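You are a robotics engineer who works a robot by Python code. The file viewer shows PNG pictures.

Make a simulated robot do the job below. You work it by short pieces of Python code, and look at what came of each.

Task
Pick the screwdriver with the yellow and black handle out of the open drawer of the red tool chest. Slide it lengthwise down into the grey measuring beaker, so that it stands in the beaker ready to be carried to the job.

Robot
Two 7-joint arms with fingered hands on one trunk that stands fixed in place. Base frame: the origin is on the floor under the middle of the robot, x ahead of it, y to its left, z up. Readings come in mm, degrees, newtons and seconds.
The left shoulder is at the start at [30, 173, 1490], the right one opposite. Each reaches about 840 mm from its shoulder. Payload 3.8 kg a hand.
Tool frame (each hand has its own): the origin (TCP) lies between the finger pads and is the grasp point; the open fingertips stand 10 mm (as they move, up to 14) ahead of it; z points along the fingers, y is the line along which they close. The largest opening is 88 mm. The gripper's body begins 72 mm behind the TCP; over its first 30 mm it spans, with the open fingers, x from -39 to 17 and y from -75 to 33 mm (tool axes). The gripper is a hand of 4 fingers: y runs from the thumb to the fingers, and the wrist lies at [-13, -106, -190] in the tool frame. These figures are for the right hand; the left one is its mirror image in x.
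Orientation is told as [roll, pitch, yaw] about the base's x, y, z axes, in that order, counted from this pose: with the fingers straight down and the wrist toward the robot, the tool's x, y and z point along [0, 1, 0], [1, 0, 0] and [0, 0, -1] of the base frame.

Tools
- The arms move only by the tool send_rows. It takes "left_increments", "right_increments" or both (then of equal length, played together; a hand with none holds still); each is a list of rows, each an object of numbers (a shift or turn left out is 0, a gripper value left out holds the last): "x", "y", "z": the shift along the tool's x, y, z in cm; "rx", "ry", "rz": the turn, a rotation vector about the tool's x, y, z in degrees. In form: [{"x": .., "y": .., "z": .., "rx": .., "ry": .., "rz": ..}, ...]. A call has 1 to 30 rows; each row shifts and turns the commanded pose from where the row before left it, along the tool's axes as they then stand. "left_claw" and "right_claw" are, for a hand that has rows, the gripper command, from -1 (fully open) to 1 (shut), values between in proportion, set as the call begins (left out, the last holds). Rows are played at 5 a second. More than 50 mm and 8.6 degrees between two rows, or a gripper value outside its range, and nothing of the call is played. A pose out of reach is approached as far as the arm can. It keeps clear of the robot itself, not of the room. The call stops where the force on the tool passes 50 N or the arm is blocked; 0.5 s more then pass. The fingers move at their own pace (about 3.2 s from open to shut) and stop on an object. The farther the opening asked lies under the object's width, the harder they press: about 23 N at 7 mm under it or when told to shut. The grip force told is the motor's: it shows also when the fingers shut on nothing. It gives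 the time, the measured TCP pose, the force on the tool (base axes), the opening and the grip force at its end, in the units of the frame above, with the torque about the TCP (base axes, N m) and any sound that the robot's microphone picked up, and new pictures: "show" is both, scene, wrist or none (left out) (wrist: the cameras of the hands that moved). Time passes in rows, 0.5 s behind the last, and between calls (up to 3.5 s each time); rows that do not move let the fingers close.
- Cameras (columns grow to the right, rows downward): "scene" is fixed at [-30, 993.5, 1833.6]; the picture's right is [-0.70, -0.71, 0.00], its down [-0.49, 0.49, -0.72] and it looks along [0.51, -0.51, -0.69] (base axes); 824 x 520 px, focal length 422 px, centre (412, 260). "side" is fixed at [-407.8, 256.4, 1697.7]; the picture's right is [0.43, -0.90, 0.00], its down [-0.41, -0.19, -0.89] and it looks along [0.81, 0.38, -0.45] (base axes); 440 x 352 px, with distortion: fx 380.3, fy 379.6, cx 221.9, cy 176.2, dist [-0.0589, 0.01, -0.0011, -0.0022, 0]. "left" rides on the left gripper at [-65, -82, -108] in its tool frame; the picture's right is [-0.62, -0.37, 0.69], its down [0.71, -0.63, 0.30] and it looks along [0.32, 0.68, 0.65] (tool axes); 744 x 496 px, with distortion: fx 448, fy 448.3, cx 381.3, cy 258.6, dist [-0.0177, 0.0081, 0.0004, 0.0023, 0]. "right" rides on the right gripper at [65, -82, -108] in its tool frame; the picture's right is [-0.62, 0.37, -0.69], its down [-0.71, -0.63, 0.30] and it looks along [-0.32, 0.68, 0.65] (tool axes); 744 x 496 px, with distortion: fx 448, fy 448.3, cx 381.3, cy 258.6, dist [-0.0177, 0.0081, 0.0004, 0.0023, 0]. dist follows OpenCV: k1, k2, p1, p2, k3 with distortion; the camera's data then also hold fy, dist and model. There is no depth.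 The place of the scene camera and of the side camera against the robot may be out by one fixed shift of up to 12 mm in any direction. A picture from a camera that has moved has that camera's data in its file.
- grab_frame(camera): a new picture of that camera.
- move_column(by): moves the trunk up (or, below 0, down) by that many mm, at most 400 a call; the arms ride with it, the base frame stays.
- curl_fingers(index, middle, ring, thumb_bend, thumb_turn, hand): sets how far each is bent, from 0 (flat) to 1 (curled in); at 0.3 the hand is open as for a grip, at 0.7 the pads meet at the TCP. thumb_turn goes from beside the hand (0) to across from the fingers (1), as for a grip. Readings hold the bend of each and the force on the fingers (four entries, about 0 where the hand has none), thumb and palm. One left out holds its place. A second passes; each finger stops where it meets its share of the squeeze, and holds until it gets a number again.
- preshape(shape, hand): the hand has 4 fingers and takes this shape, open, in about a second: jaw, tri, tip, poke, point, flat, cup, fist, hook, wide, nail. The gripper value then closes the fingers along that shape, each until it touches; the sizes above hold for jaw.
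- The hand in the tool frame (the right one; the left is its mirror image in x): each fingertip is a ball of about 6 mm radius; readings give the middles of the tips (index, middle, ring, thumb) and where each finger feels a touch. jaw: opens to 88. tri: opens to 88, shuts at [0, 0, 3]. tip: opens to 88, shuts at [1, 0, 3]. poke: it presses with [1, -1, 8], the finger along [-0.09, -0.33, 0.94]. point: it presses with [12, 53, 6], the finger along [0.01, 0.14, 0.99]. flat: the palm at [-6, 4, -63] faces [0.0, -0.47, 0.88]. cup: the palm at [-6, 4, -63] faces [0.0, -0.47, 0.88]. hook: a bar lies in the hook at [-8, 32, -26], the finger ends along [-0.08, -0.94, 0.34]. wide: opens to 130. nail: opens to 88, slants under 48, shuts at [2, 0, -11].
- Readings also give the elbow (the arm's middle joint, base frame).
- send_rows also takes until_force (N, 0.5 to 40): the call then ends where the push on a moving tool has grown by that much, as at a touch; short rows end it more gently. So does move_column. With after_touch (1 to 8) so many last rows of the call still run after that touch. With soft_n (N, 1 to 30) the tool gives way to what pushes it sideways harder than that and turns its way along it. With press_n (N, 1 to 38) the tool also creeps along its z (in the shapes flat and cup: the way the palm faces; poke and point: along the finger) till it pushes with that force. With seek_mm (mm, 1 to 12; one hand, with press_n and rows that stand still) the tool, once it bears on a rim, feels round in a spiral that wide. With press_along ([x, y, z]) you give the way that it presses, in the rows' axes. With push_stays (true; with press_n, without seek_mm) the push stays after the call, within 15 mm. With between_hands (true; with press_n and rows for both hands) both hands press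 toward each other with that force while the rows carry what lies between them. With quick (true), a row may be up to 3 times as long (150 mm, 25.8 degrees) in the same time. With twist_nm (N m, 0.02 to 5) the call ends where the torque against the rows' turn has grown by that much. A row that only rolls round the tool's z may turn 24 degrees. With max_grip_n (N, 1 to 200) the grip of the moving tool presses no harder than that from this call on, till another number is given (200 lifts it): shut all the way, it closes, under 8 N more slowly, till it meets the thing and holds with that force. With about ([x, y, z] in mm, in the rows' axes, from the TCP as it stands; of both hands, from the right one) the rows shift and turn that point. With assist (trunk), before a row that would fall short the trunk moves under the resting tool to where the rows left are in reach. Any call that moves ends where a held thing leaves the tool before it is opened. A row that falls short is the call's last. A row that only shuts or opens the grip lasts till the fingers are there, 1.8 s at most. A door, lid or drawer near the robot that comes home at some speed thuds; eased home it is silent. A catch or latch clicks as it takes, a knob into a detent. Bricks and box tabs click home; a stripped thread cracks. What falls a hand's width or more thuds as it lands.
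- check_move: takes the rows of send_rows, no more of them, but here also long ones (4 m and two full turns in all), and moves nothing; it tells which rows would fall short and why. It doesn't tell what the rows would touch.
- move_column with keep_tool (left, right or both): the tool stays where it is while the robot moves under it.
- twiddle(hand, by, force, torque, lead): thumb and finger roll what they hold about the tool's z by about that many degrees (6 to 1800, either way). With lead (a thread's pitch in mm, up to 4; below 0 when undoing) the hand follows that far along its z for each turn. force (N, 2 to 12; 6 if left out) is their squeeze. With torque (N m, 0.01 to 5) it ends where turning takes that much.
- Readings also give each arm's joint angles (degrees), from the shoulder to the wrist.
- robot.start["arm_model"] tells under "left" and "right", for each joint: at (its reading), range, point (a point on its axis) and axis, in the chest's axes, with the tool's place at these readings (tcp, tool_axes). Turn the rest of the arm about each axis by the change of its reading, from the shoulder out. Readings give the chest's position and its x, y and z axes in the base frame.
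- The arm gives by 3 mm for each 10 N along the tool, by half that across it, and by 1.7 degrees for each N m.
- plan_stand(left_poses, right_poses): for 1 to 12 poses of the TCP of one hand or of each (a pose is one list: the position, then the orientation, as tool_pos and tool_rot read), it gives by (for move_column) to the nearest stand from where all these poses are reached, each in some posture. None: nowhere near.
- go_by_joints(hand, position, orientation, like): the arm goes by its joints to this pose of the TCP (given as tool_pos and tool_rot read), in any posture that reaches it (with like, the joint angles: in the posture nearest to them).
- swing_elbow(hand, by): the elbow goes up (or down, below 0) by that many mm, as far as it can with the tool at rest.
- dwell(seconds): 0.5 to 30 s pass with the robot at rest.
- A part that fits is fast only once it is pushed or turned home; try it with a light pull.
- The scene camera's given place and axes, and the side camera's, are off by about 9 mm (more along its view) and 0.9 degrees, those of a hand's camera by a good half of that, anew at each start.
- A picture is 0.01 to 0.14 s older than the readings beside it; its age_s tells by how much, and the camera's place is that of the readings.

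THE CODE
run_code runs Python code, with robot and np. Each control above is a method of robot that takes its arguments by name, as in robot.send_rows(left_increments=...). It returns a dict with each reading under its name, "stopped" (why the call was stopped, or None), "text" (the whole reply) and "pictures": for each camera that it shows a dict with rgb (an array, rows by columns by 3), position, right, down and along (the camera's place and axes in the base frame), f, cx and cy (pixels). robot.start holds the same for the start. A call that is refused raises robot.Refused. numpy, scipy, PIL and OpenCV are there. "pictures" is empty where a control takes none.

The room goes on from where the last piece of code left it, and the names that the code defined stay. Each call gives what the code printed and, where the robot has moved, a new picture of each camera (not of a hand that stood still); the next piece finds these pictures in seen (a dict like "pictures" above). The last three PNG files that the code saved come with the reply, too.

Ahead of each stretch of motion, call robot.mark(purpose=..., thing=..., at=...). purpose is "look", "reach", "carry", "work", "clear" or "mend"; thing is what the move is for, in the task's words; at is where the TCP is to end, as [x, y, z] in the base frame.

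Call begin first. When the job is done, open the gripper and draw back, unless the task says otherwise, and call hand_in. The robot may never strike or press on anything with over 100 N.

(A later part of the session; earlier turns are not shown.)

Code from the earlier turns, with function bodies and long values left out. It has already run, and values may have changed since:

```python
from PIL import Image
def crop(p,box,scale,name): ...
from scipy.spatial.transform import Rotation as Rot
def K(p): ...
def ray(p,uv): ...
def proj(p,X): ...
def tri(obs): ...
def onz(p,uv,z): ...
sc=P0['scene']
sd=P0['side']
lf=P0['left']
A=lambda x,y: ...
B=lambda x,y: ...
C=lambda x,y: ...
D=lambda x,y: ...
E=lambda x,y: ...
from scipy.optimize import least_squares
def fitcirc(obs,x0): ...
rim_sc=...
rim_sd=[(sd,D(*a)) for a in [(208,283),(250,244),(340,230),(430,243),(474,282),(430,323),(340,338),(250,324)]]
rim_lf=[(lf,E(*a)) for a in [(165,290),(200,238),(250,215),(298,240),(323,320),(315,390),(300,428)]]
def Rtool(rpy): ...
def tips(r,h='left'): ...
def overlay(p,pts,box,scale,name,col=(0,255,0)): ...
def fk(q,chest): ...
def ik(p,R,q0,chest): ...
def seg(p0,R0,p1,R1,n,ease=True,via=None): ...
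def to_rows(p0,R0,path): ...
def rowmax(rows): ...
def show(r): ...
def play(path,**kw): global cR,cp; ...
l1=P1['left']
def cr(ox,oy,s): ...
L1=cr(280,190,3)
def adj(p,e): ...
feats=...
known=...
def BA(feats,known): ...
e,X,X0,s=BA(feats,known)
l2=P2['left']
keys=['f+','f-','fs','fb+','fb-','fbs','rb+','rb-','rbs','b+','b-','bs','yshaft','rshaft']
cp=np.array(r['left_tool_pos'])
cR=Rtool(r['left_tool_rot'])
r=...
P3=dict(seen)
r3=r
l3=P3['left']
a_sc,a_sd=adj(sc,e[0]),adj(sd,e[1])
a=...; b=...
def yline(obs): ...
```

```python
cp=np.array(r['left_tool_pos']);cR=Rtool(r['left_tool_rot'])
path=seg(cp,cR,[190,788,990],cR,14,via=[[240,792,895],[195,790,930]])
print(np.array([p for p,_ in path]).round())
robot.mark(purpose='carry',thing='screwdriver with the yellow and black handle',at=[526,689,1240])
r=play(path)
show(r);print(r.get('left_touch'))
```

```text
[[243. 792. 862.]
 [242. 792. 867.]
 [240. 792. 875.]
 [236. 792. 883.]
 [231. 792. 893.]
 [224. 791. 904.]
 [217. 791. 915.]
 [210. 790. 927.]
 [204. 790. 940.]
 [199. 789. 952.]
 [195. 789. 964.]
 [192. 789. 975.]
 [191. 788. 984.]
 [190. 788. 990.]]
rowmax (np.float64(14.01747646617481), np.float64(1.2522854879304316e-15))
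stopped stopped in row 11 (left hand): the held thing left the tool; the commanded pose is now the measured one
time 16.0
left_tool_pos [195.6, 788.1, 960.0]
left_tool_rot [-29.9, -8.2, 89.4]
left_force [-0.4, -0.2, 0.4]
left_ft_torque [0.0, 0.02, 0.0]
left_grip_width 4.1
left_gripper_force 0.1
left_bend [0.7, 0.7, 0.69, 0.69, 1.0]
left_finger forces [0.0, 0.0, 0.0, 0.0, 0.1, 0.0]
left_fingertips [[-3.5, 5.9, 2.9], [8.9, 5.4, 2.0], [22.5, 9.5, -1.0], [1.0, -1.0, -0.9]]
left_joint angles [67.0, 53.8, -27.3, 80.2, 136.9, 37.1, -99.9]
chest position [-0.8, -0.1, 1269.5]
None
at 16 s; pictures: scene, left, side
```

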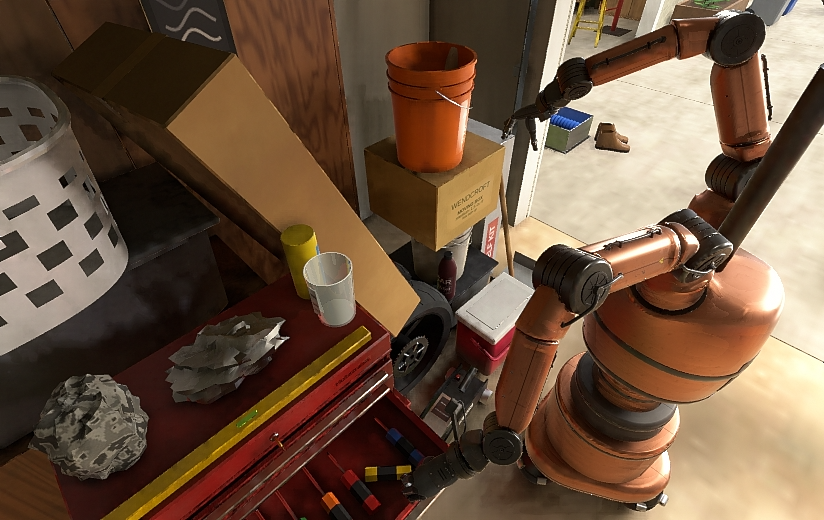

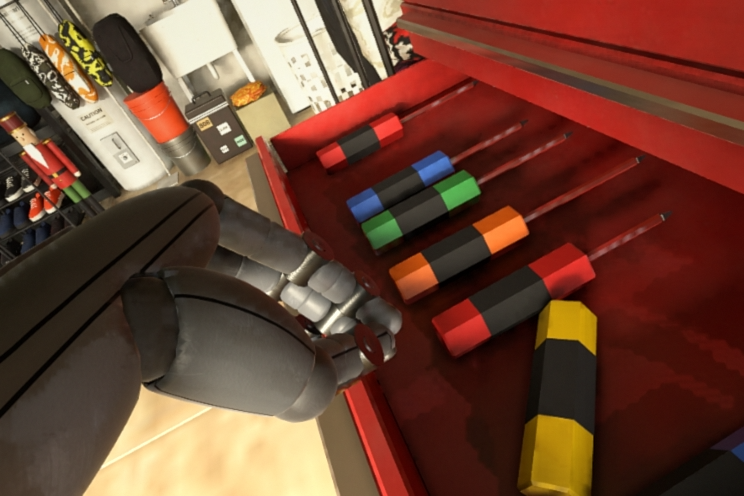

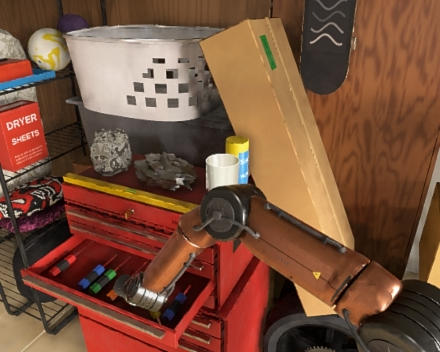

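```python
P4=dict(seen);r4=r;l4=P4['left']
print(r['text'])
crop(l4,(380,180,744,496),3.5,'a.png')
crop(P4['scene'],(330,415,470,520),9,'b.png')
crop(P4['side'],(95,255,215,345),10,'c.png')
```

```text
time: 16.0
left_tool_pos: [195.6, 788.1, 960.0]
left_tool_rot: [-29.9, -8.2, 89.4]
left_force: [-0.4, -0.2, 0.4]
left_ft_torque: [0.0, 0.02, 0.0]
left_grip_width: 4.1
left_gripper_force: 0.1
left_shape: jaw
left_bend: [0.7, 0.7, 0.69, 0.69, 1.0]
left_finger forces: [0.0, 0.0, 0.0, 0.0, 0.1, 0.0]
left_fingertips: [[-3.5, 5.9, 2.9], [8.9, 5.4, 2.0], [22.5, 9.5, -1.0], [1.0, -1.0, -0.9]]
left_joint angles: [67.0, 53.8, -27.3, 80.2, 136.9, 37.1, -99.9]
left_elbow: [124.2, 477.0, 1335.8]
right_tool_pos: [510.5, 46.9, 1271.9]
right_tool_rot: [-0.1, -0.1, 0.0]
right_force: [0.2, 0.1, 0.2]
right_ft_torque: [-0.02, 0.03, 0.02]
right_grip_width: 87.4
right_gripper_force: 0.1
right_shape: jaw
right_bend: [0.3, 0.3, 0.3, 0.3, 0.97]
right_finger forces: [0.1, 0.0, 0.0, 0.1, 0.1, 0.1]
right_fingertips: [[5.0, 48.6, 1.6], [-9.2, 50.3, 2.9], [-23.3, 49.7, -0.1], [-0.2, -49.8, 0.7]]
right_joint angles: [-47.2, 32.0, -17.0, 95.6, -43.7, 38.7, 59.0]
right_elbow: [173.7, -131.9, 1558.4]
left joints allow a turn about the tool's z of: [70.0, -100.0]
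trunk travel left (down, up): [-277.0, 313.0]
chest position: [-0.8, -0.1, 1269.5]
chest axes: [[1.0, 0.0, -0.0001], [0.0, 1.0, -0.0001], [0.0001, 0.0001, 1.0]]
stopped in row 11 (left hand): the held thing left the tool; the commanded pose is now the measured one
at 16 s; pictures: a.png, b.png, c.png
```

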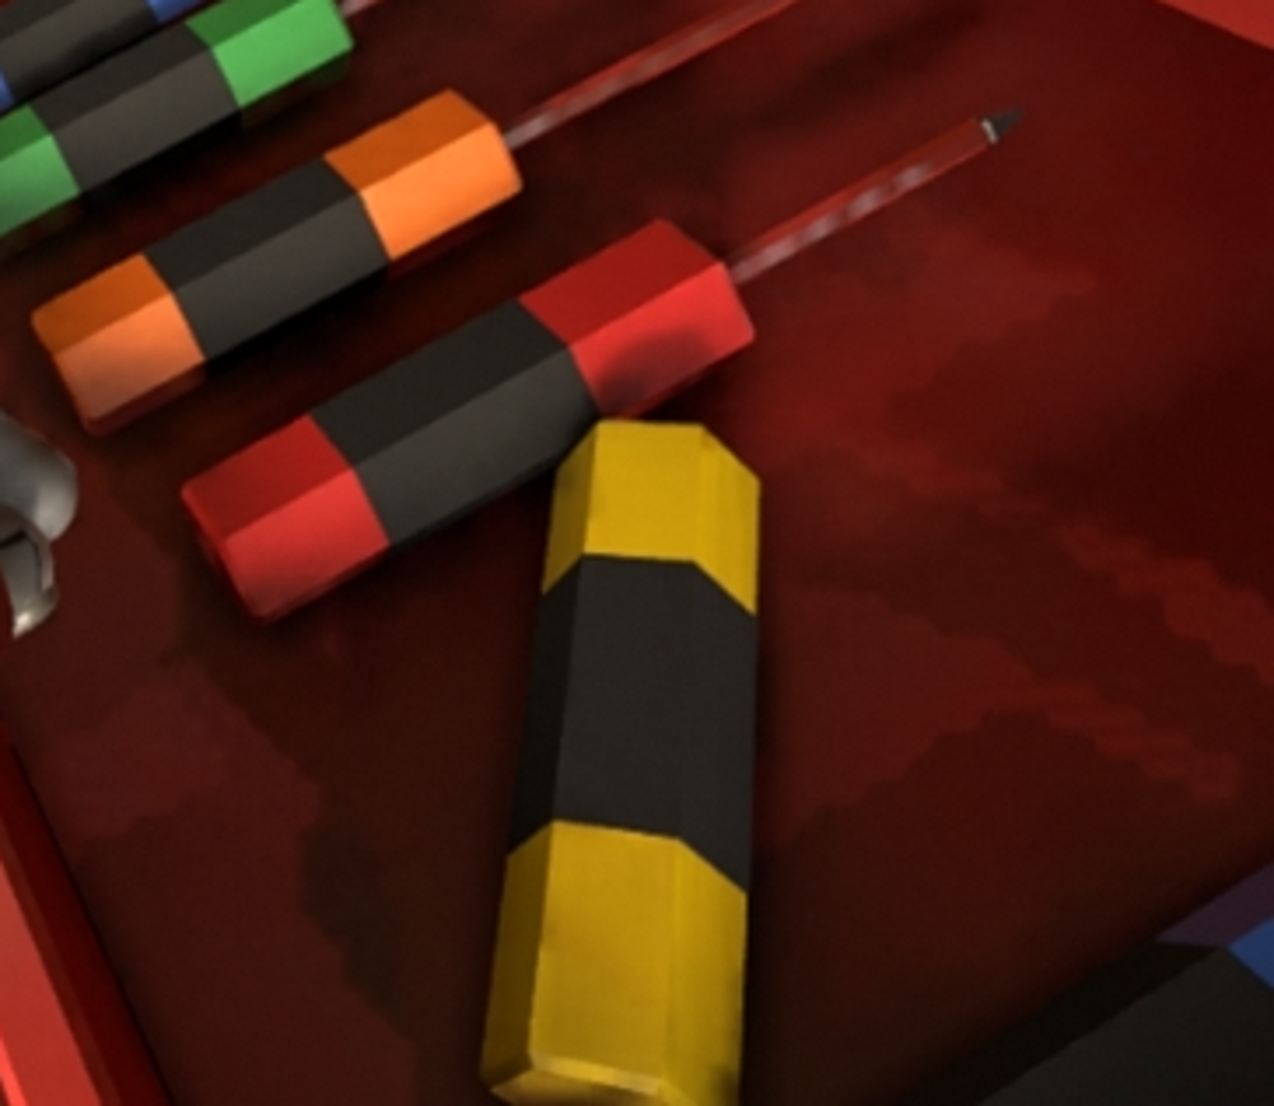

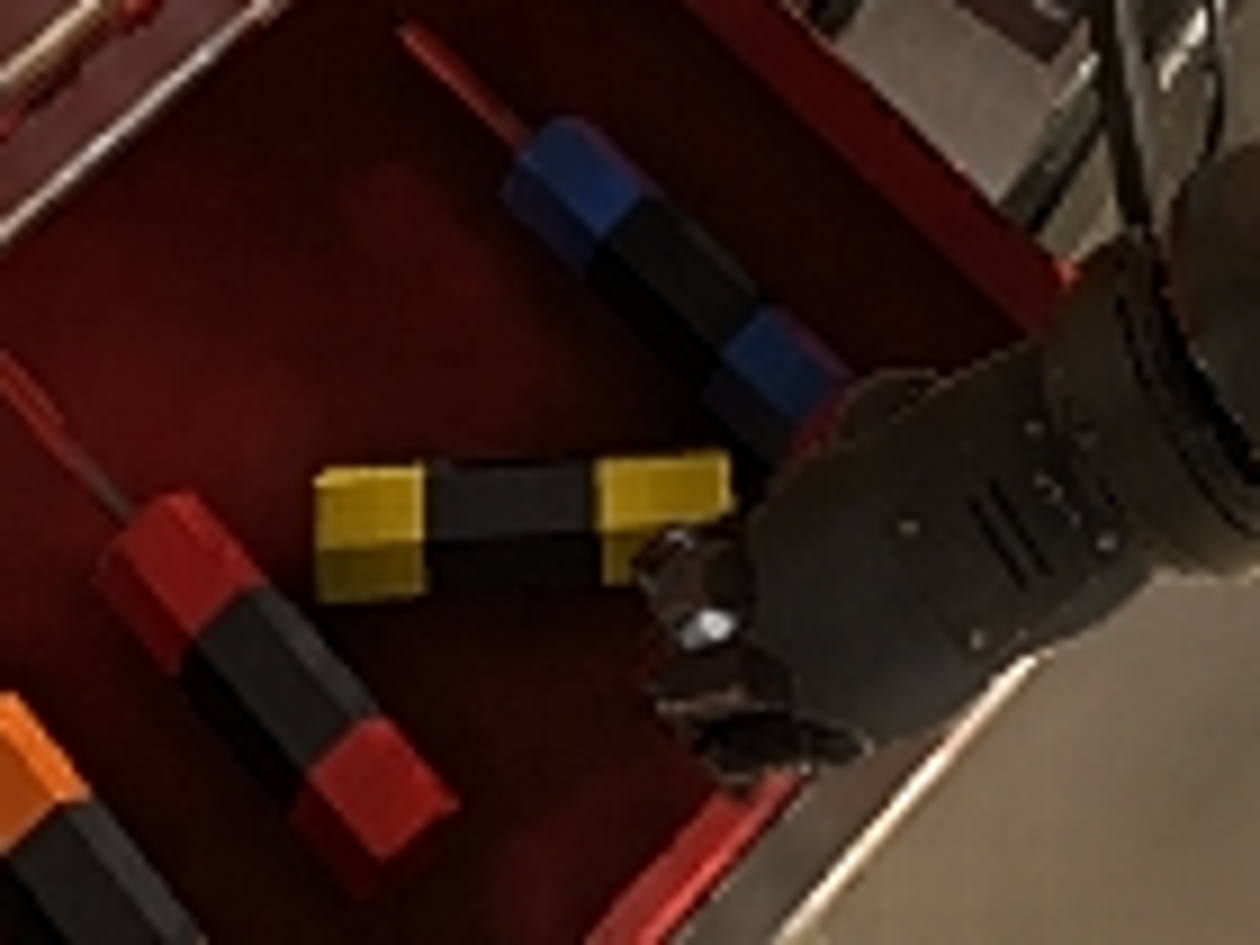

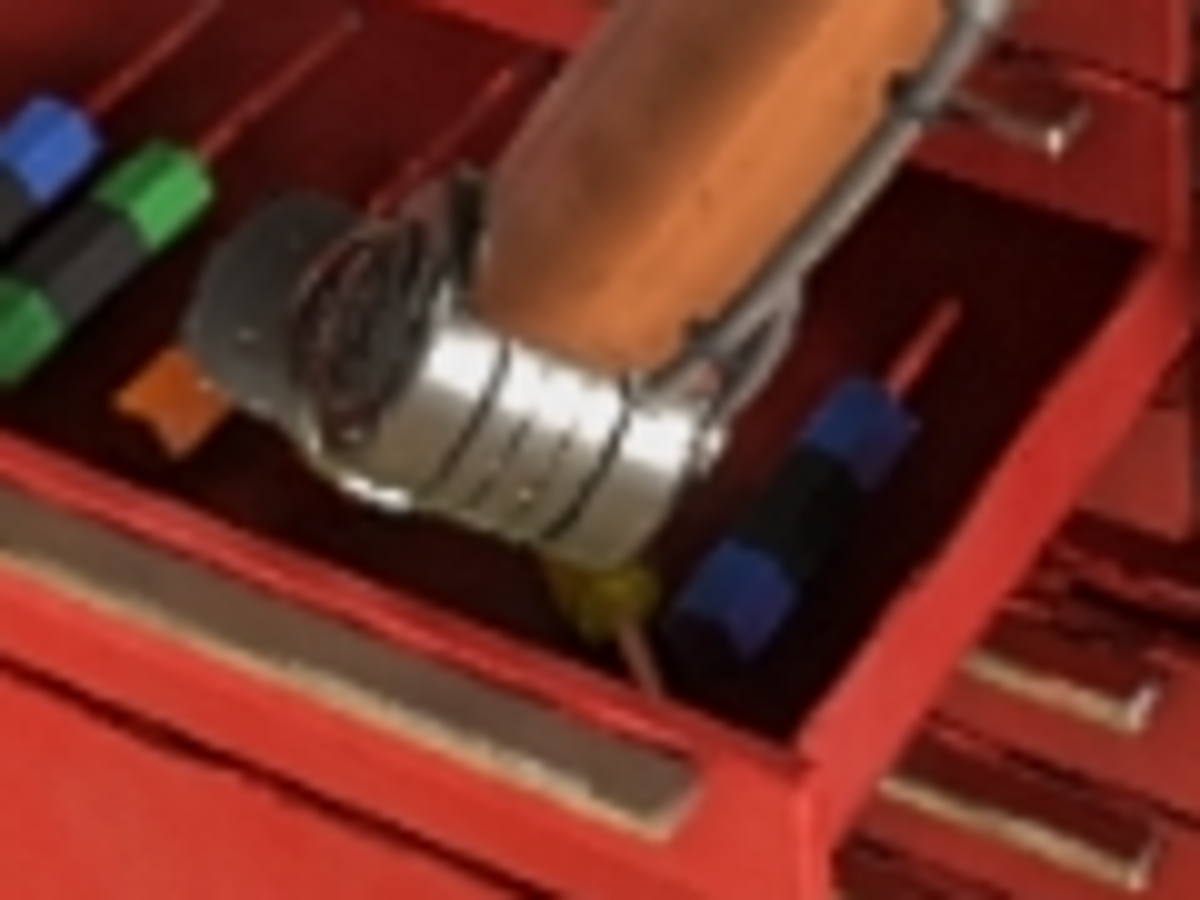

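```python
L2=cr(280,140,3);L3=L2;L4=cr(380,180,3.5);S4=cr(330,415,9);sc4=P4['scene'];sd4=P4['side'];D4=cr(95,255,10)
for k,uv in {'f+':(832,386),'f-':(914,455),'fs':(955,558),'fb+':(629,495),'fb-':(693,571),'fbs':(744,678),'rb+':(335,655),'rb-':(383,741),'yshaft':(1276,266),'rshaft':(946,62)}.items(): feats[k].append(('l',l2,L2(*uv)))
feats['rshaft'].append(('l',l4,L4(987,131)))
feats['R_fb+']=[('l',l1,L1(663,229)),('l',l2,L2(444,233)),('l',l3,L3(410,87)),('l',l4,L4(520,298)),('s',sc4,S4(192,640))]
feats['R_fb-']=[('l',l1,L1(700,279)),('l',l2,L2(484,281)),('l',l3,L3(449,125)),('l',l4,L4(569,346)),('s',sc4,S4(238,597))]
feats['R_fbs']=[('l',l1,L1(723,341)),('l',l2,L2(522,358)),('l',l3,L3(495,216)),('l',l4,L4(602,416))]
feats['R_rb+']=[('l',l1,L1(482,320)),('l',l4,L4(308,415)),('s',sc4,S4(308,772))]
feats['R_rb-']=[('l',l1,L1(515,371)),('l',l4,L4(353,470)),('s',sc4,S4(355,728))]
feats['R_rbs']=[('l',l1,L1(540,434)),('l',l4,L4(388,546)),('l',l2,L2(291,485))]
feats['O_fb+']=[('l',l1,L1(500,79)),('l',l2,L2(295,107)),('l',l4,L4(325,158))]
feats['O_fbs']=[('l',l1,L1(549,172)),('l',l2,L2(353,207)),('l',l3,L3(317,85)),('l',l4,L4(390,260))]
feats['O_rbs']=[('l',l1,L1(387,252)),('l',l3,L3(106,191)),('l',l4,L4(204,358))]
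feats['O_rb+']=[('l',l1,L1(341,153)),('l',l4,L4(143,254))]
feats['N_b+']=[('l',l4,L4(600,421)),('s',sc4,S4(317,545))]
feats['N_b-']=[('l',l4,L4(700,425)),('s',sc4,S4(315,483))]
feats['N_rb+']=[('l',l4,L4(583,555)),('s',sc4,S4(424,537))]
feats['N_rb-']=[('l',l4,L4(694,562)),('s',sc4,S4(423,476))]
feats['N_fb+']=[('l',l4,L4(555,821)),('s',sc4,S4(601,529))]
feats['N_fb-']=[('l',l4,L4(679,838)),('s',sc4,S4(598,467))]
feats['N_f-']=[('l',l4,L4(668,1075)),('s',sc4,S4(727,460))]
e,X,X0,s=BA(feats,known)
print(e.round(2),np.sqrt(np.mean(s.fun**2)),np.abs(s.fun).max())
for (n,v),v0 in zip(X.items(),X0): print(n,v.round(1),v0)
print('ring at grip',tips(r3).round(1))
```

```text
[[ 3.66  3.04  1.75  0.39 -0.14  0.78]
 [ 0.62 -0.34 10.6   0.05  0.52  0.08]
 [ 1.54 -0.82 -7.   -0.32  0.48  0.48]] 0.43749915530667016 2.0105398360292384
f+ [317.9 794.4 868.5] [310.2 798.5 871.2]
f- [318.1 779.5 868. ] [310.3 783.5 870.7]
fs [317.1 771.9 856.3] [309.1 776.  859.6]
fb+ [287.7 794.8 869.1] [281.1 799.1 870.1]
fb- [287.3 779.9 869.2] [280.8 784.1 870.3]
fbs [287.3 772.5 855.8] [281.2 777.1 856.8]
rb+ [244.9 795.8 869.2] [239.4 800.8 868.1]
rb- [245.1 780.8 869.2] [239.9 785.7 868.3]
rbs [244.7 772.7 857. ] [237.7 777.  857.7]
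b+ [219.5 796.  870.5] [212.7 800.1 870.1]
b- [219.5 780.8 869.5] [213.2 784.6 868.7]
bs [219.5 773.2 857.3] [213.  777.5 856.6]
yshaft [379.6 785.6 855.7] [368.5 789.7 861.4]
rshaft [385.4 855.1 854.9] [375.3 858.5 858.9]
dfar [ 170.1 1224.8  891.9] [ 162.3 1246.4  883.5]
corner [ 398.3  642.5 1092.7] [ 400.4  647.4 1088.3]
rim [ 523.9  686.6 1231.1] [ 516.1  694.  1233.1]
wipes [ 626.6  683.7 1259.2] [ 618.1  691.9 1260.9]
dcorner [168.1 652.9 898.5] [158.7 655.6 901.5]
boxtop [ 667.7  827.5 1538.2] [ 656.5  836.1 1539.7]
boxlow [678.9 257.3 663.6] [687.5 257.6 656.4]
R_fb+ [293.8 864.7 867. ] [288.7 866.8 868.6]
R_fb- [293.7 850.5 866.2] [288.6 852.9 867.7]
R_fbs [293.4 842.6 854.1] [291.3 850.1 851.1]
R_rb+ [250.7 863.8 869. ] [245.3 865.4 872.5]
R_rb- [250.9 850.  867.5] [245.4 851.6 871.4]
R_rbs [250.4 842.2 854.5] [248.2 848.9 852. ]
O_fb+ [287.9 923.2 868.3] [284.7 929.9 866.5]
O_fbs [287.4 902.5 854.1] [284.6 909.8 851.7]
O_rbs [244.4 901.8 855.7] [241.6 908.4 853.4]
O_rb+ [245.3 924.  868.7] [240.6 920.8 875.7]
N_b+ [285.8 831.1 872.3] [278.5 832.9 877.5]
N_b- [297.2 822.1 871.2] [289.5 824.  877. ]
N_rb+ [268.7 811.9 872.5] [261.9 813.8 878.1]
N_rb- [280.3 802.6 871.4] [272.8 804.7 877.9]
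N_fb+ [241.  780.5 871.1] [234.8 782.8 877.6]
N_fb- [252.6 771.1 870.1] [245.6 773.5 877.7]
N_f- [233.  748.4 870.4] [226.  751.1 879. ]
ring at grip [[249.9 808.8 860.5]
 [238.  809.7 852.9]
 [224.9 808.8 847.9]
 [244.4 776.  853.5]]
at 16 s; pictures: none, as the robot has not moved
```

```python
def sd_pts(x,spec):
    # x: butt xyz, azimuth, elevation, roll ; spec rows: (s, radius, angle from up toward left)
    R=Rot.from_euler('ZYX',[x[3],-x[4],x[5]],degrees=True).as_matrix()
    L=np.array([[s,rr*np.sin(np.radians(a)),rr*np.cos(np.radians(a))] for s,rr,a in spec])
    return np.array(x[:3])+L@R.T
def fit_sd(obs,x0):
    def f(x): return np.concatenate([(proj(p,sd_pts(x,[sp]))[0]-uv)*w for p,uv,sp,w in obs])
    s=least_squares(f,x0);return s.x,s.fun
a3=adj(l3,e[2]);a2=adj(l2,e[2]);a4=adj(l4,e[2]);a_sc,a_sd=adj(sc,e[0]),adj(sd,e[1])
RB,FB,SH=25.5,68,160
o2=[(a2,L2(*uv),sp,1) for uv,sp in [((629,495),(FB,15,30)),((693,571),(FB,15,-30)),((744,678),(FB,15,-90)),((335,655),(RB,15,30)),((383,741),(RB,15,-30)),((1276,266),(SH,0,0))]]
x2,res=fit_sd(o2,[219,788,856,0,0,0]);print(x2.round(1),res.round(1))
o3=[(a3,L3(*uv),sp,1) for uv,sp in [((595,310),(FB,15,30)),((662,373),(FB,15,-30)),((720,500),(FB,15,-90)),((705,541),(FB,15,-150)),((260,475),(RB,15,30)),((297,555),(RB,15,-30)),((1333,90),(SH,0,0))]]
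x3,res=fit_sd(o3,[219,788,856,0,0,0]);print(x3.round(1),res.round(1))
def in_sd(x,P):
    R=Rot.from_euler('ZYX',[x[3],-x[4],x[5]],degrees=True).as_matrix();L=(np.atleast_2d(P)-x[:3])@R
    return np.c_[L,np.hypot(L[:,1],L[:,2]),np.degrees(np.arctan2(L[:,1],L[:,2]))].round(1)
print(in_sd(x3,tips(r3)))
print(in_sd(x3,np.array(r3['left_tool_pos'])+np.array(r3['left_touch'])@Rtool(r3['left_tool_rot']).T))
o4=[(a4,L4(*uv),sp,1) for uv,sp in [((583,555),(RB,15,-30)),((694,562),(RB,15,30)),((756,616),(RB,15,90)),((543,593),(RB,15,-90)),((555,821),(FB,15,-30)),((679,838),(FB,15,30)),((747,893),(FB,15,90)),((507,858),(FB,15,-90))]]
o4+=[(a_sc,S4(*uv),sp,2) for uv,sp in [((424,537),(RB,15,-30)),((423,476),(RB,15,30)),((601,529),(FB,15,-30)),((598,467),(FB,15,30)),((426,594),(RB,15,-90))]]
x4,res=fit_sd(o4,[291,826,856,-131,0,0]);print(x4.round(1),res.round(1),sd_pts(x4,[(168,0,0)]))
print('blue',onz(a_sc,S4(595,238),869),onz(a_sc,S4(640,198),869),onz(a_sc,S4(722,355),869),onz(a_sc,S4(765,315),869),onz(a_sc,S4(403,30),856))
```

```text
[219.4 788.2 856.5  -1.   -0.3  -1.3] [-0.   0.1  0.   0.1  0.3 -0.3  0.7 -0.4 -0.8  0.5 -0.1  0. ]
[219.4 791.6 859.7  -1.9  -2.1  -5.2] [ 0.1 -0.1 -0.2  0.2  0.2  0.4 -0.3  0.9  0.1 -0.4  0.1 -0.5 -0.2 -0.5]
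[[  29.9   18.     3.6   18.3   78.7]
 [  18.3   19.2   -4.4   19.7  103. ]
 [   5.4   18.4  -10.    20.9  118.6]
 [  25.8  -14.3   -6.6   15.7 -114.9]]
[[  31.3   14.7    2.3   14.9   81. ]
 [  18.    16.4   -3.    16.7  100.3]
 [   5.7   17.7  -15.2   23.3  130.6]
 [  25.8  -11.7   -4.8   12.7 -112.1]]
[ 291.6  826.8  859.3 -131.4   -1.1   -0.6] [ 0.6 -0.6  0.2 -0.3 -0.4 -0.3 -0.1  0.9  0.1  0.  -0.3  0.5 -0.3  0.1  0.7 -0.8  0.   0.9  0.3 -0.1  0.2  0.2  0.4 -0.5  0.2  0.2] [[180.46582745 700.86858628 856.08683299]]
blue [293.7 733.  869. ] [293.  717.9 869. ] [250.2 730.8 869. ] [249.5 716.4 869. ] [375.2 727.4 856. ]
at 16 s; pictures: none, as the robot has not moved
```

```python
az=np.radians(x4[3]);dv=np.array([np.cos(az),np.sin(az),0]);zv=np.array([0,0,-1.]);yv=np.cross(zv,dv)
def Rb(th,rho):
    R=np.array([dv,yv,zv]).T
    # lean toward the tip by th, then roll about the handle (rho<0: fingers lower)
    return Rot.from_rotvec(dv*np.radians(-rho)).as_matrix()@R@Rot.from_euler('y',-th,degrees=True).as_matrix()
def rpy(R): return Rot.from_matrix(R@Rtool([0,0,0]).T).as_euler('xyz',degrees=True)
q=np.array(r['left_joint angles'])
for s_,th,rho in [(48,8,-14),(48,10,-14),(45,12,-14),(50,10,-17)]:
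    G=np.r_[x4[:2],857]+s_*dv;R=Rb(th,rho)
    print(s_,th,rho,G.round(1),rpy(R).round(1),'cam',(G+R@[-70,-93,-118]).round(),'wrist',(G+R@[13,-106,-190]).round())
    print('  tips h',(np.array([[-5,17,2.8],[9,17,3.1],[23,17,.6],[0,-18,2.5]])@R.T)[:,2].round(1),robot.plan_stand(left_poses=[list(G)+list(rpy(R))])['text'])
    for cz in (1180,1130,1090):
        qq=q.copy()
        for p,Q in seg(cp,cR,G,R,6): qq,er=ik(p,Q,qq,np.array([0,0,cz]))
        print('  ',cz,qq.round(),round(er,1),fk(qq,np.array([0,0,cz]))[2][3].round())
for n,a,b in [('handle1 end',(738,22),(955,150)),('handle2 end',(748,95),(966,232)),('drawer front inner',(1075,420),(820,548))]:
    print(n,tri([(a_sc,A(*a)),(a_sd,B(*b))]))
a0=adj(lf,e[2])
print(fitcirc([(a_sc,u) for _,u in rim_sc]+[(a_sd,u) for _,u in rim_sd]+[(a0,u) for _,u in rim_lf],[520,690,1230,48]))
overlay(a_sd,[a0['position'],lf['position']],(230,30,320,110),10,'a.png')
```

```text
48 8 -14 [259.9 790.8 857. ] [ -8.   14.  138.6] cam [ 340.  791. 1002.] wrist [ 277.  723. 1063.]
  tips h [-6.1 -8.3 -7.8  2. ] by: None
   1180 [ 65.  67.  -4.  34. 149. -52. -87.] 0.3 [ 159.  471. 1174.]
   1130 [ 67.  59.   5.  40. 140. -54. -85.] 0.2 [ 147.  473. 1166.]
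   1090 [ 44.  70. -81.  42.  52.  60.  62.] 0.2 [ 225.  431. 1108.]
48 10 -14 [259.9 790.8 857. ] [-10.   14.  138.6] cam [ 336.  788. 1004.] wrist [ 273.  718. 1062.]
  tips h [-5.9 -8.6 -8.6  2. ] by: None
   1180 [ 64.  64.  -6.  39. 149. -47. -85.] 0.2 [ 159.  471. 1187.]
   1130 [ 67.  57.   3.  45. 141. -50. -82.] 0.2 [ 146.  472. 1177.]
   1090 [ 42.  69. -81.  47.  53.  57.  60.] 0.2 [ 232.  426. 1113.]
45 12 -14 [261.8 793.1 857. ] [-12.   14.  138.6] cam [ 335.  787. 1006.] wrist [ 271.  715. 1060.]
  tips h [-5.8 -8.9 -9.3  2. ] by: None
   1180 [ 64.  63.  -7.  41. 150. -44. -83.] 0.2 [ 160.  470. 1192.]
   1130 [ 66.  56.   1.  47. 141. -47. -81.] 0.1 [ 147.  471. 1182.]
   1090 [ 41.  69. -80.  49.  54.  54.  60.] 0.2 [ 235.  423. 1116.]
50 10 -17 [258.5 789.3 857. ] [-10.   17.  138.6] cam [ 329.  792. 1007.] wrist [ 264.  724. 1065.]
  tips h [-6.8 -9.4 -9.4  2.9] by: None
   1180 [ 67.  64.   0.  38. 147. -48. -87.] 0.2 [ 148.  475. 1186.]
   1130 [ 70.  57.  10.  44. 138. -52. -84.] 0.2 [ 134.  477. 1175.]
   1090 [ 44.  68. -78.  46.  54.  58.  59.] 0.2 [ 224.  431. 1117.]
handle1 end (array([ 366.9,  682.5, 1012.9]), [1.9, 1.9])
handle2 end (array([368.5, 679.8, 950.2]), [4.3, 4.3])
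drawer front inner (array([177.2, 666. , 890.7]), [2.4, 2.4])
(array([ 525.8,  687. , 1231.1,   48.5]), array([-1.1, -2.1, -0.8,  0.6,  0.4,  1.5,  0.1,  0.1,  0.3, -0.2,  0.6, -0.5, -1.7, -0.4,  0.1, -0.4,  0.5,  1.4,  2.7,  2.4,  1.1, -0.6, -1.8, -1.3, -0.8]))
at 16 s; pictures: scene, side, a.png
```

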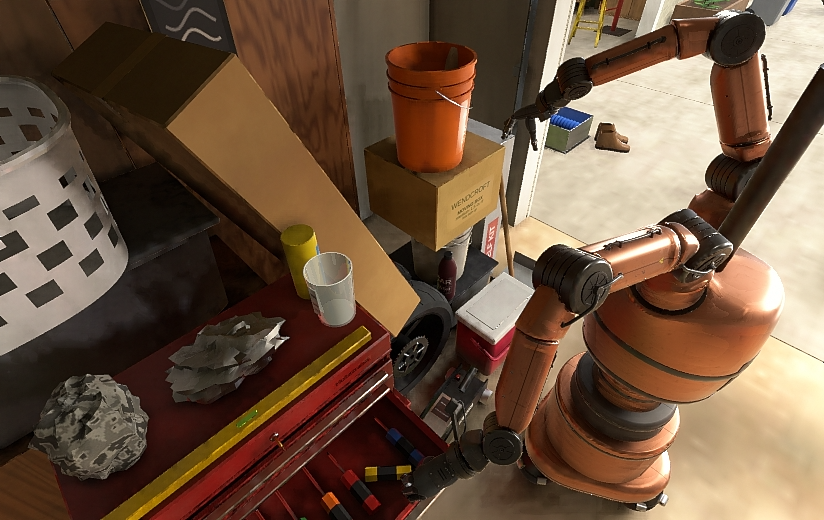

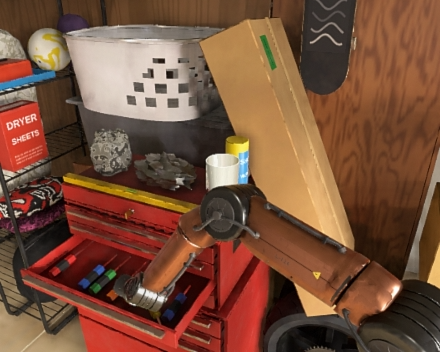

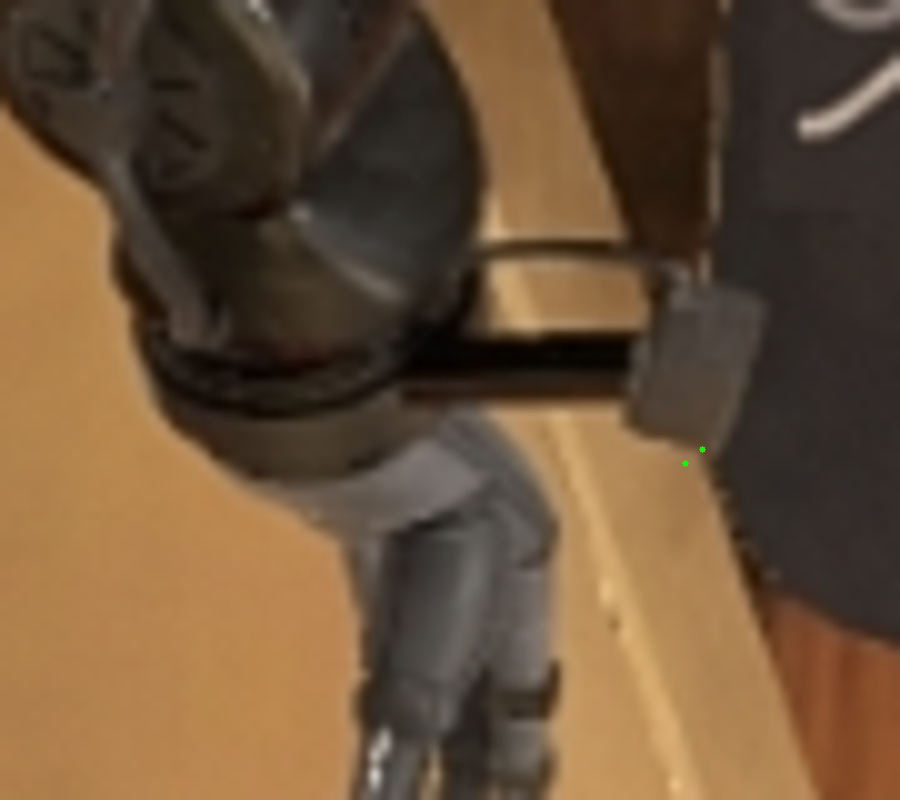

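```python
for s_,th,rho in [(48,10,-14),(48,14,-14),(48,18,-14),(48,22,-14),(55,12,-14),(55,15,-17),(55,18,-20),(62,10,-12),(62,12,-14)]:
    G=np.r_[x4[:2],857]+s_*dv;R=Rb(th,rho);w=G+R@[13,-106,-190]
    print(s_,th,rho,'wrist',w.round(),round(np.hypot(w[0]-30,w[1]-173)),robot.plan_stand(left_poses=[list(G)+list(rpy(R))])['text'])
G=np.r_[x4[:2],857]+48*dv;R=Rb(10,-14)
print(robot.check_move(left_increments=to_rows(cp,cR,seg(cp,cR,G,R,12)))['text'])
```

```text
48 10 -14 wrist [ 273.  718. 1062.] 597 by: None
48 14 -14 wrist [ 265.  708. 1058.] 584 by: -200.0
48 18 -14 wrist [ 258.  698. 1054.] 572 by: -200.0
48 22 -14 wrist [ 251.  688. 1049.] 560 by: -200.0
55 12 -14 wrist [ 265.  708. 1060.] 584 by: -200.0
55 15 -17 wrist [ 251.  707. 1060.] 578 by: -200.0
55 18 -20 wrist [ 238.  706. 1059.] 572 by: -200.0
62 10 -12 wrist [ 269.  703. 1060.] 581 by: -200.0
62 12 -14 wrist [ 260.  702. 1060.] 577 by: -200.0
left hand would fall short: row 12 (row 12: the arm is stretched; short by 5.0 mm and 2.0 degrees; the last pose is in reach with the trunk moved by -50.0 mm; with assist the robot looks for a place from which the rows are in reach)
left fingertips at the last pose, as now bent (base frame): [[260.0, 798.0, 854.0], [252.0, 788.0, 852.0], [241.0, 778.0, 852.0], [264.0, 787.0, 856.0]]
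at 16 s; pictures: scene, side
```

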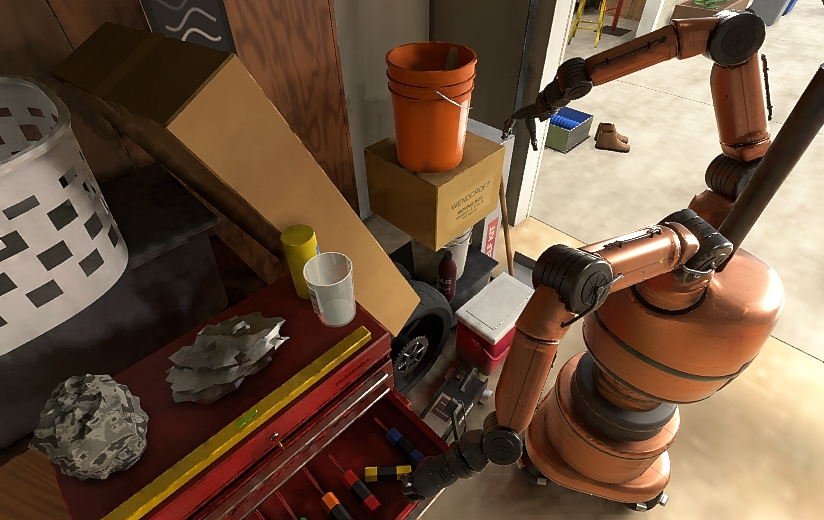

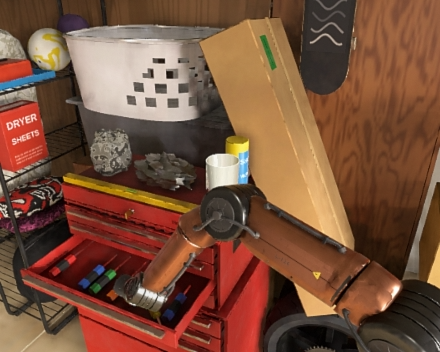

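```python
TH,RHO,SG=10,-15,49
def Rins(phi,th=TH,lean=0):
    ev=np.array([np.cos(np.radians(phi)),np.sin(np.radians(phi)),0]);d=np.array([0,0,-1.])
    return np.array([d,np.cross(ev,d),ev]).T@Rot.from_euler('y',-(th+lean),degrees=True).as_matrix()
G=np.r_[x4[:2],858]+SG*dv;Rg2=Rb(TH,RHO)
for cz in (1160,):
  for phi in (20,40,55):
    ch=np.array([0,0,cz]);qq=q.copy()
    for z in np.linspace(1270,cz,5): qq,er=ik(cp,cR,qq,np.array([0,0,z]))
    print('phi',phi,qq.round())
    U=np.array([240,780,960.]);T=np.array([510,690,1385.])
    for p,Q in seg(cp,cR,G,Rg2,8)+seg(G,Rg2,U,Rg2,2): qq,er=ik(p,Q,qq,ch)
    print(qq.round())
    for i,(p,Q) in enumerate(seg(U,Rg2,T,Rins(phi),20,via=[[215,770,1250],[300,760,1420]])):
        qq,er=ik(p,Q,qq,ch);pts=fk(qq,ch)[2]
        if i%2: print(p.round(),qq.round(),round(er,1),'el',pts[3].round(),'wr',pts[5].round(),'cam',(p+Q@[-71,-94,-120]).round(),'tip',(p+Q@Rg2.T@dv*120).round())
    for p,Q in seg(T,Rins(phi),[510,690,1250],Rins(phi),3): qq,er=ik(p,Q,qq,ch)
    print(qq.round(),fk(qq,ch)[2][[3,5]].round())
```

```text
phi 20 [ 65.  38. -27.  88. 124.  31. -91.]
[ 67.  44.   1.  56. 144. -51. -85.]
[ 237.  778. 1005.] [ 68.  36.   2.  64. 145. -46. -85.] 0.0 el [ 113.  445. 1316.] wr [ 234.  697. 1207.] cam [ 303.  768. 1160.] tip [157. 689. 995.]
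[ 236.  776. 1073.] [ 70.  26.   4.  71. 147. -41. -86.] 0.0 el [  92.  420. 1362.] wr [ 212.  677. 1265.] cam [ 286.  751. 1231.] tip [ 156.  690. 1047.]
[ 242.  772. 1151.] [ 72.  17.   7.  76. 152. -36. -88.] 0.0 el [  72.  388. 1399.] wr [ 193.  653. 1326.] cam [ 271.  728. 1310.] tip [ 165.  691. 1106.]
[ 258.  766. 1228.] [ 74.  10.   9.  78. 157. -30. -90.] 0.0 el [  59.  358. 1425.] wr [ 182.  627. 1377.] cam [ 263.  701. 1383.] tip [ 187.  694. 1162.]
[ 287.  758. 1294.] [ 73.   5.  11.  80. 160. -23. -88.] 0.0 el [  54.  336. 1440.] wr [ 187.  603. 1410.] cam [ 267.  672. 1438.] tip [ 226.  698. 1210.]
[ 328.  746. 1344.] [ 68.   3.  10.  82. 147. -13. -71.] 0.3 el [  54.  325. 1446.] wr [ 209.  581. 1422.] cam [ 285.  643. 1470.] tip [ 280.  700. 1244.]
[ 378.  732. 1375.] [ 59.   4.   8.  83.  85. -10.  -6.] 1.8 el [  63.  327. 1444.] wr [ 247.  562. 1414.] cam [ 315.  615. 1479.] tip [ 345.  701. 1264.]
[ 430.  716. 1388.] [ 63.   9.  20.  83.  42. -21.  35.] 0.3 el [  77.  343. 1432.] wr [ 294.  546. 1389.] cam [ 354.  590. 1469.] tip [ 411.  698. 1271.]
[ 478.  701. 1389.] [ 60.  15.  24.  81.  31. -32.  44.] 0.0 el [  99.  363. 1414.] wr [ 339.  535. 1361.] cam [ 392.  570. 1451.] tip [ 470.  694. 1269.]
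[ 510.  690. 1385.] [ 57.  20.  26.  79.  25. -39.  46.] 0.0 el [ 120.  377. 1396.] wr [ 373.  527. 1340.] cam [ 420.  557. 1434.] tip [ 510.  690. 1265.]
[ 61.  31.  26.  88.  11. -55.  60.] [[ 137.  413. 1351.]
 [ 373.  527. 1205.]]
phi 40 [ 65.  38. -27.  88. 124.  31. -91.]
[ 67.  44.   1.  56. 144. -51. -85.]
[ 237.  778. 1005.] [ 67.  36.   1.  64. 144. -46. -83.] 0.0 el [ 116.  444. 1316.] wr [ 238.  695. 1206.] cam [ 304.  768. 1159.] tip [158. 688. 995.]
[ 236.  776. 1073.] [ 67.  26.   1.  72. 144. -41. -80.] 0.0 el [  99.  417. 1363.] wr [ 221.  672. 1263.] cam [ 291.  749. 1229.] tip [ 159.  687. 1047.]
[ 242.  772. 1151.] [ 66.  17.   1.  77. 143. -37. -76.] 0.0 el [  82.  384. 1402.] wr [ 209.  643. 1323.] cam [ 280.  725. 1307.] tip [ 170.  687. 1105.]
[ 258.  766. 1228.] [ 63.   9.   1.  80. 139. -32. -68.] 0.1 el [  69.  352. 1428.] wr [ 208.  613. 1374.] cam [ 279.  696. 1379.] tip [ 193.  689. 1162.]
[ 287.  758. 1294.] [ 58.   5.   1.  82. 125. -29. -51.] 0.1 el [  63.  331. 1442.] wr [ 222.  583. 1407.] cam [ 290.  664. 1434.] tip [ 233.  692. 1210.]
[ 328.  746. 1344.] [ 52.   4.   2.  83. 102. -29. -25.] 0.2 el [  65.  324. 1446.] wr [ 253.  555. 1418.] cam [ 315.  631. 1466.] tip [ 286.  695. 1244.]
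[ 378.  732. 1375.] [ 47.   6.   5.  83.  78. -35.   1.] 0.1 el [  80.  329. 1440.] wr [ 299.  532. 1409.] cam [ 353.  599. 1476.] tip [ 349.  696. 1264.]
[ 430.  716. 1388.] [ 43.  12.   7.  80.  62. -44.  18.] 0.1 el [ 109.  341. 1426.] wr [ 351.  513. 1387.] cam [ 398.  571. 1468.] tip [ 414.  696. 1271.]
[ 478.  701. 1389.] [ 38.  20.   8.  76.  53. -53.  26.] 0.0 el [ 144.  352. 1406.] wr [ 401.  499. 1361.] cam [ 440.  549. 1450.] tip [ 471.  693. 1269.]
[ 510.  690. 1385.] [ 36.  26.   8.  71.  48. -58.  30.] 0.0 el [ 172.  357. 1386.] wr [ 437.  490. 1340.] cam [ 470.  534. 1434.] tip [ 510.  690. 1265.]
[ 39.  35.   6.  81.  38. -68.  49.] [[ 197.  380. 1347.]
 [ 437.  490. 1205.]]
phi 55 [ 65.  38. -27.  88. 124.  31. -91.]
[ 67.  44.   1.  56. 144. -51. -85.]
[ 237.  778. 1005.] [ 66.  36.   1.  64. 143. -47. -82.] 0.0 el [ 118.  444. 1316.] wr [ 240.  694. 1206.] cam [ 306.  768. 1158.] tip [159. 688. 995.]
[ 236.  776. 1073.] [ 65.  26.  -1.  72. 141. -42. -76.] 0.0 el [ 104.  415. 1363.] wr [ 228.  669. 1262.] cam [ 295.  749. 1228.] tip [ 162.  685. 1047.]
[ 242.  772. 1151.] [ 61.  17.  -3.  78. 137. -39. -69.] 0.1 el [  90.  381. 1402.] wr [ 222.  638. 1321.] cam [ 288.  724. 1305.] tip [ 173.  684. 1106.]
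[ 258.  766. 1228.] [ 56.  10.  -4.  80. 128. -37. -56.] 0.1 el [  78.  352. 1427.] wr [ 228.  605. 1371.] cam [ 292.  694. 1376.] tip [ 198.  685. 1162.]
[ 287.  758. 1294.] [ 50.   6.  -3.  81. 112. -38. -37.] 0.1 el [  73.  334. 1439.] wr [ 250.  573. 1403.] cam [ 309.  661. 1431.] tip [ 238.  688. 1210.]
[ 328.  746. 1344.] [ 44.   7.  -1.  81.  94. -43. -17.] 0.1 el [  81.  330. 1440.] wr [ 289.  544. 1415.] cam [ 340.  628. 1463.] tip [ 291.  691. 1244.]
[ 378.  732. 1375.] [ 38.  11.   1.  78.  79. -51.   0.] 0.1 el [ 106.  335. 1431.] wr [ 342.  519. 1407.] cam [ 384.  595. 1473.] tip [ 353.  693. 1264.]
[ 430.  716. 1388.] [ 33.  19.   1.  72.  69. -60.  11.] 0.0 el [ 146.  343. 1411.] wr [ 400.  500. 1385.] cam [ 433.  567. 1466.] tip [ 417.  694. 1271.]
[ 478.  701. 1389.] [ 29.  28.   1.  64.  63. -67.  17.] 0.0 el [ 189.  346. 1383.] wr [ 453.  486. 1360.] cam [ 480.  544. 1449.] tip [ 472.  692. 1269.]
[ 510.  690. 1385.] [ 26.  35.   0.  56.  60. -70.  19.] 0.0 el [ 223.  345. 1356.] wr [ 491.  478. 1340.] cam [ 512.  529. 1434.] tip [ 510.  690. 1265.]
[ 29.  42.  -2.  68.  54. -76.  39.] [[ 241.  360. 1321.]
 [ 491.  478. 1205.]]
at 16 s; pictures: none, as the robot has not moved
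```

```python
robot.mark(purpose='mend',thing='screwdriver with the yellow and black handle',at=[float(v) for v in G.round()])
r=robot.move_column(by=-110,keep_tool='left');show(r)
cp=np.array(r['left_tool_pos']);cR=Rtool(r['left_tool_rot'])
path=seg(cp,cR,G+[-4,0,36],Rg2,11,via=[[240,790,945]])
print('cam x',max((p+Q@[-71,-94,-120])[0] for p,Q in path))
ck=robot.check_move(left_increments=to_rows(cp,cR,path+[(G,Rg2)]));print(ck['text'])
if r['stopped'] is None and 'every row' in ck['text']:
    r=play(path,left_claw=0.02);show(r)
```

```text
stopped None
time 18.3
left_tool_pos [195.7, 788.3, 960.2]
left_tool_rot [-30.0, -8.2, 89.4]
left_force [0.1, 0.0, 0.6]
left_ft_torque [0.05, -0.06, 0.01]
left_grip_width 0.0
left_gripper_force 3.0
left_bend [0.7, 0.71, 0.71, 0.71, 1.0]
left_finger forces [0.1, 0.0, 0.0, 0.0, 0.0, 0.0]
left_fingertips [[-6.4, 4.5, 3.1], [10.0, 3.2, 2.4], [23.2, 2.7, -0.6], [0.7, -2.2, 1.5]]
left_joint angles [64.6, 37.5, -27.3, 88.0, 123.3, 31.5, -90.8]
chest position [-0.7, 0.6, 1159.5]
cam x 330.42704678935274
every row is in reach
left fingertips at the last pose, as now bent (base frame): [[261.0, 797.0, 855.0], [252.0, 784.0, 853.0], [243.0, 774.0, 853.0], [262.0, 787.0, 857.0]]
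rowmax (np.float64(10.715273676148584), np.float64(6.7728566901026035))
stopped None
time 21.0
left_tool_pos [254.9, 790.6, 893.3]
left_tool_rot [-9.9, 14.9, 138.6]
left_force [0.4, 0.1, 0.3]
left_ft_torque [0.01, 0.0, -0.01]
left_grip_width 42.3
left_gripper_force 0.1
left_bend [0.51, 0.51, 0.5, 0.52, 1.0]
left_finger forces [0.1, 0.1, 0.0, 0.1, 0.1, 0.0]
left_fingertips [[-4.4, 26.5, 3.0], [9.6, 26.9, 3.2], [23.2, 27.9, -0.2], [-0.4, -28.8, 3.4]]
left_joint angles [71.6, 55.8, 14.4, 46.0, 130.8, -52.9, -79.9]
chest position [-0.6, 0.5, 1159.6]
at 21 s; pictures: scene, right, left, side
```

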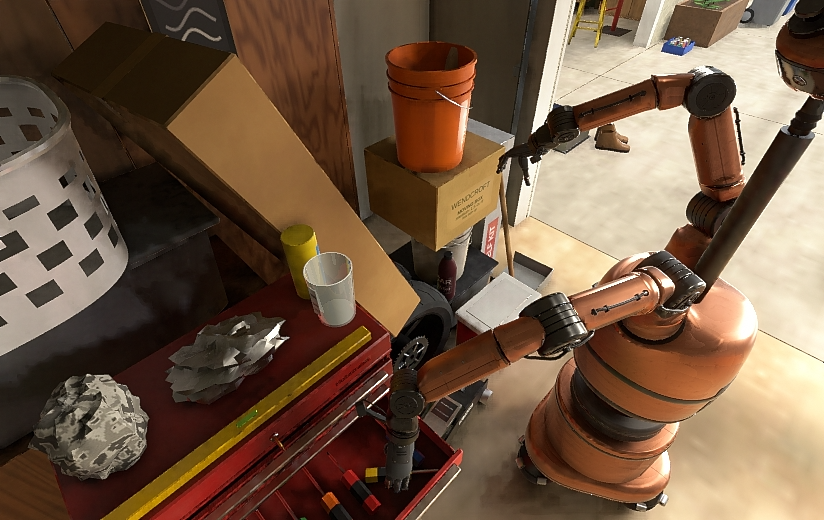

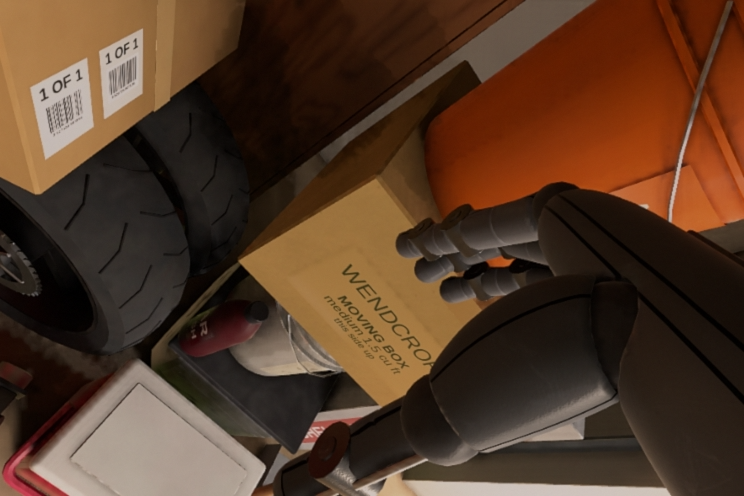

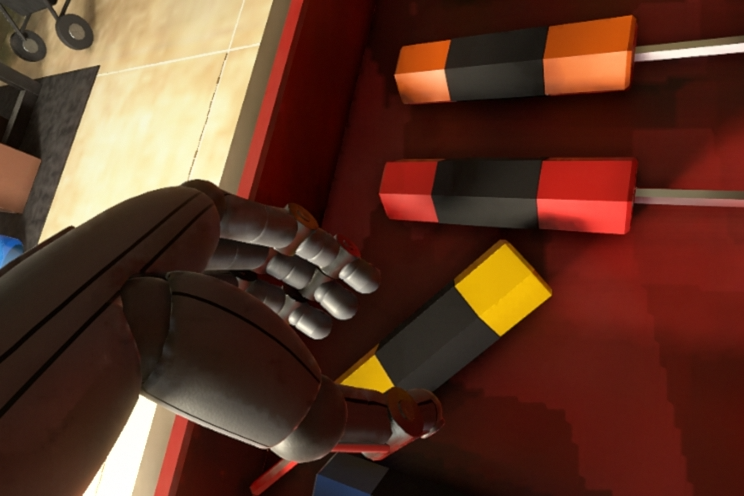

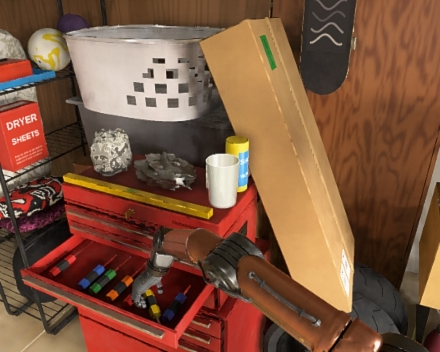

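```python
P5=dict(seen);r5=r;l5=P5['left'];a5=adj(l5,e[2])
spec=[(s_,15,a) for s_ in (0,RB,FB,100) for a in (-90,-30,30,90)]+[(SH,0,0),(168,0,0)]
def bright(p,g=0.6):
    q=dict(p);q['rgb']=(255*(p['rgb']/255.)**g).astype(np.uint8);return q
overlay(bright(a5),np.vstack([sd_pts(x4,spec),tips(r5),[X[k] for k in X if k[0] in 'RO']]),(230,130,660,496),3,'a.png')
overlay(bright(adj(P5['scene'],e[0])),np.vstack([sd_pts(x4,spec),tips(r5)]),(340,390,470,510),9,'b.png')
overlay(bright(adj(P5['side'],e[1])),np.vstack([sd_pts(x4,spec),tips(r5)]),(110,250,200,330),12,'c.png')
```

```text
at 21 s; pictures: a.png, b.png, c.png
```

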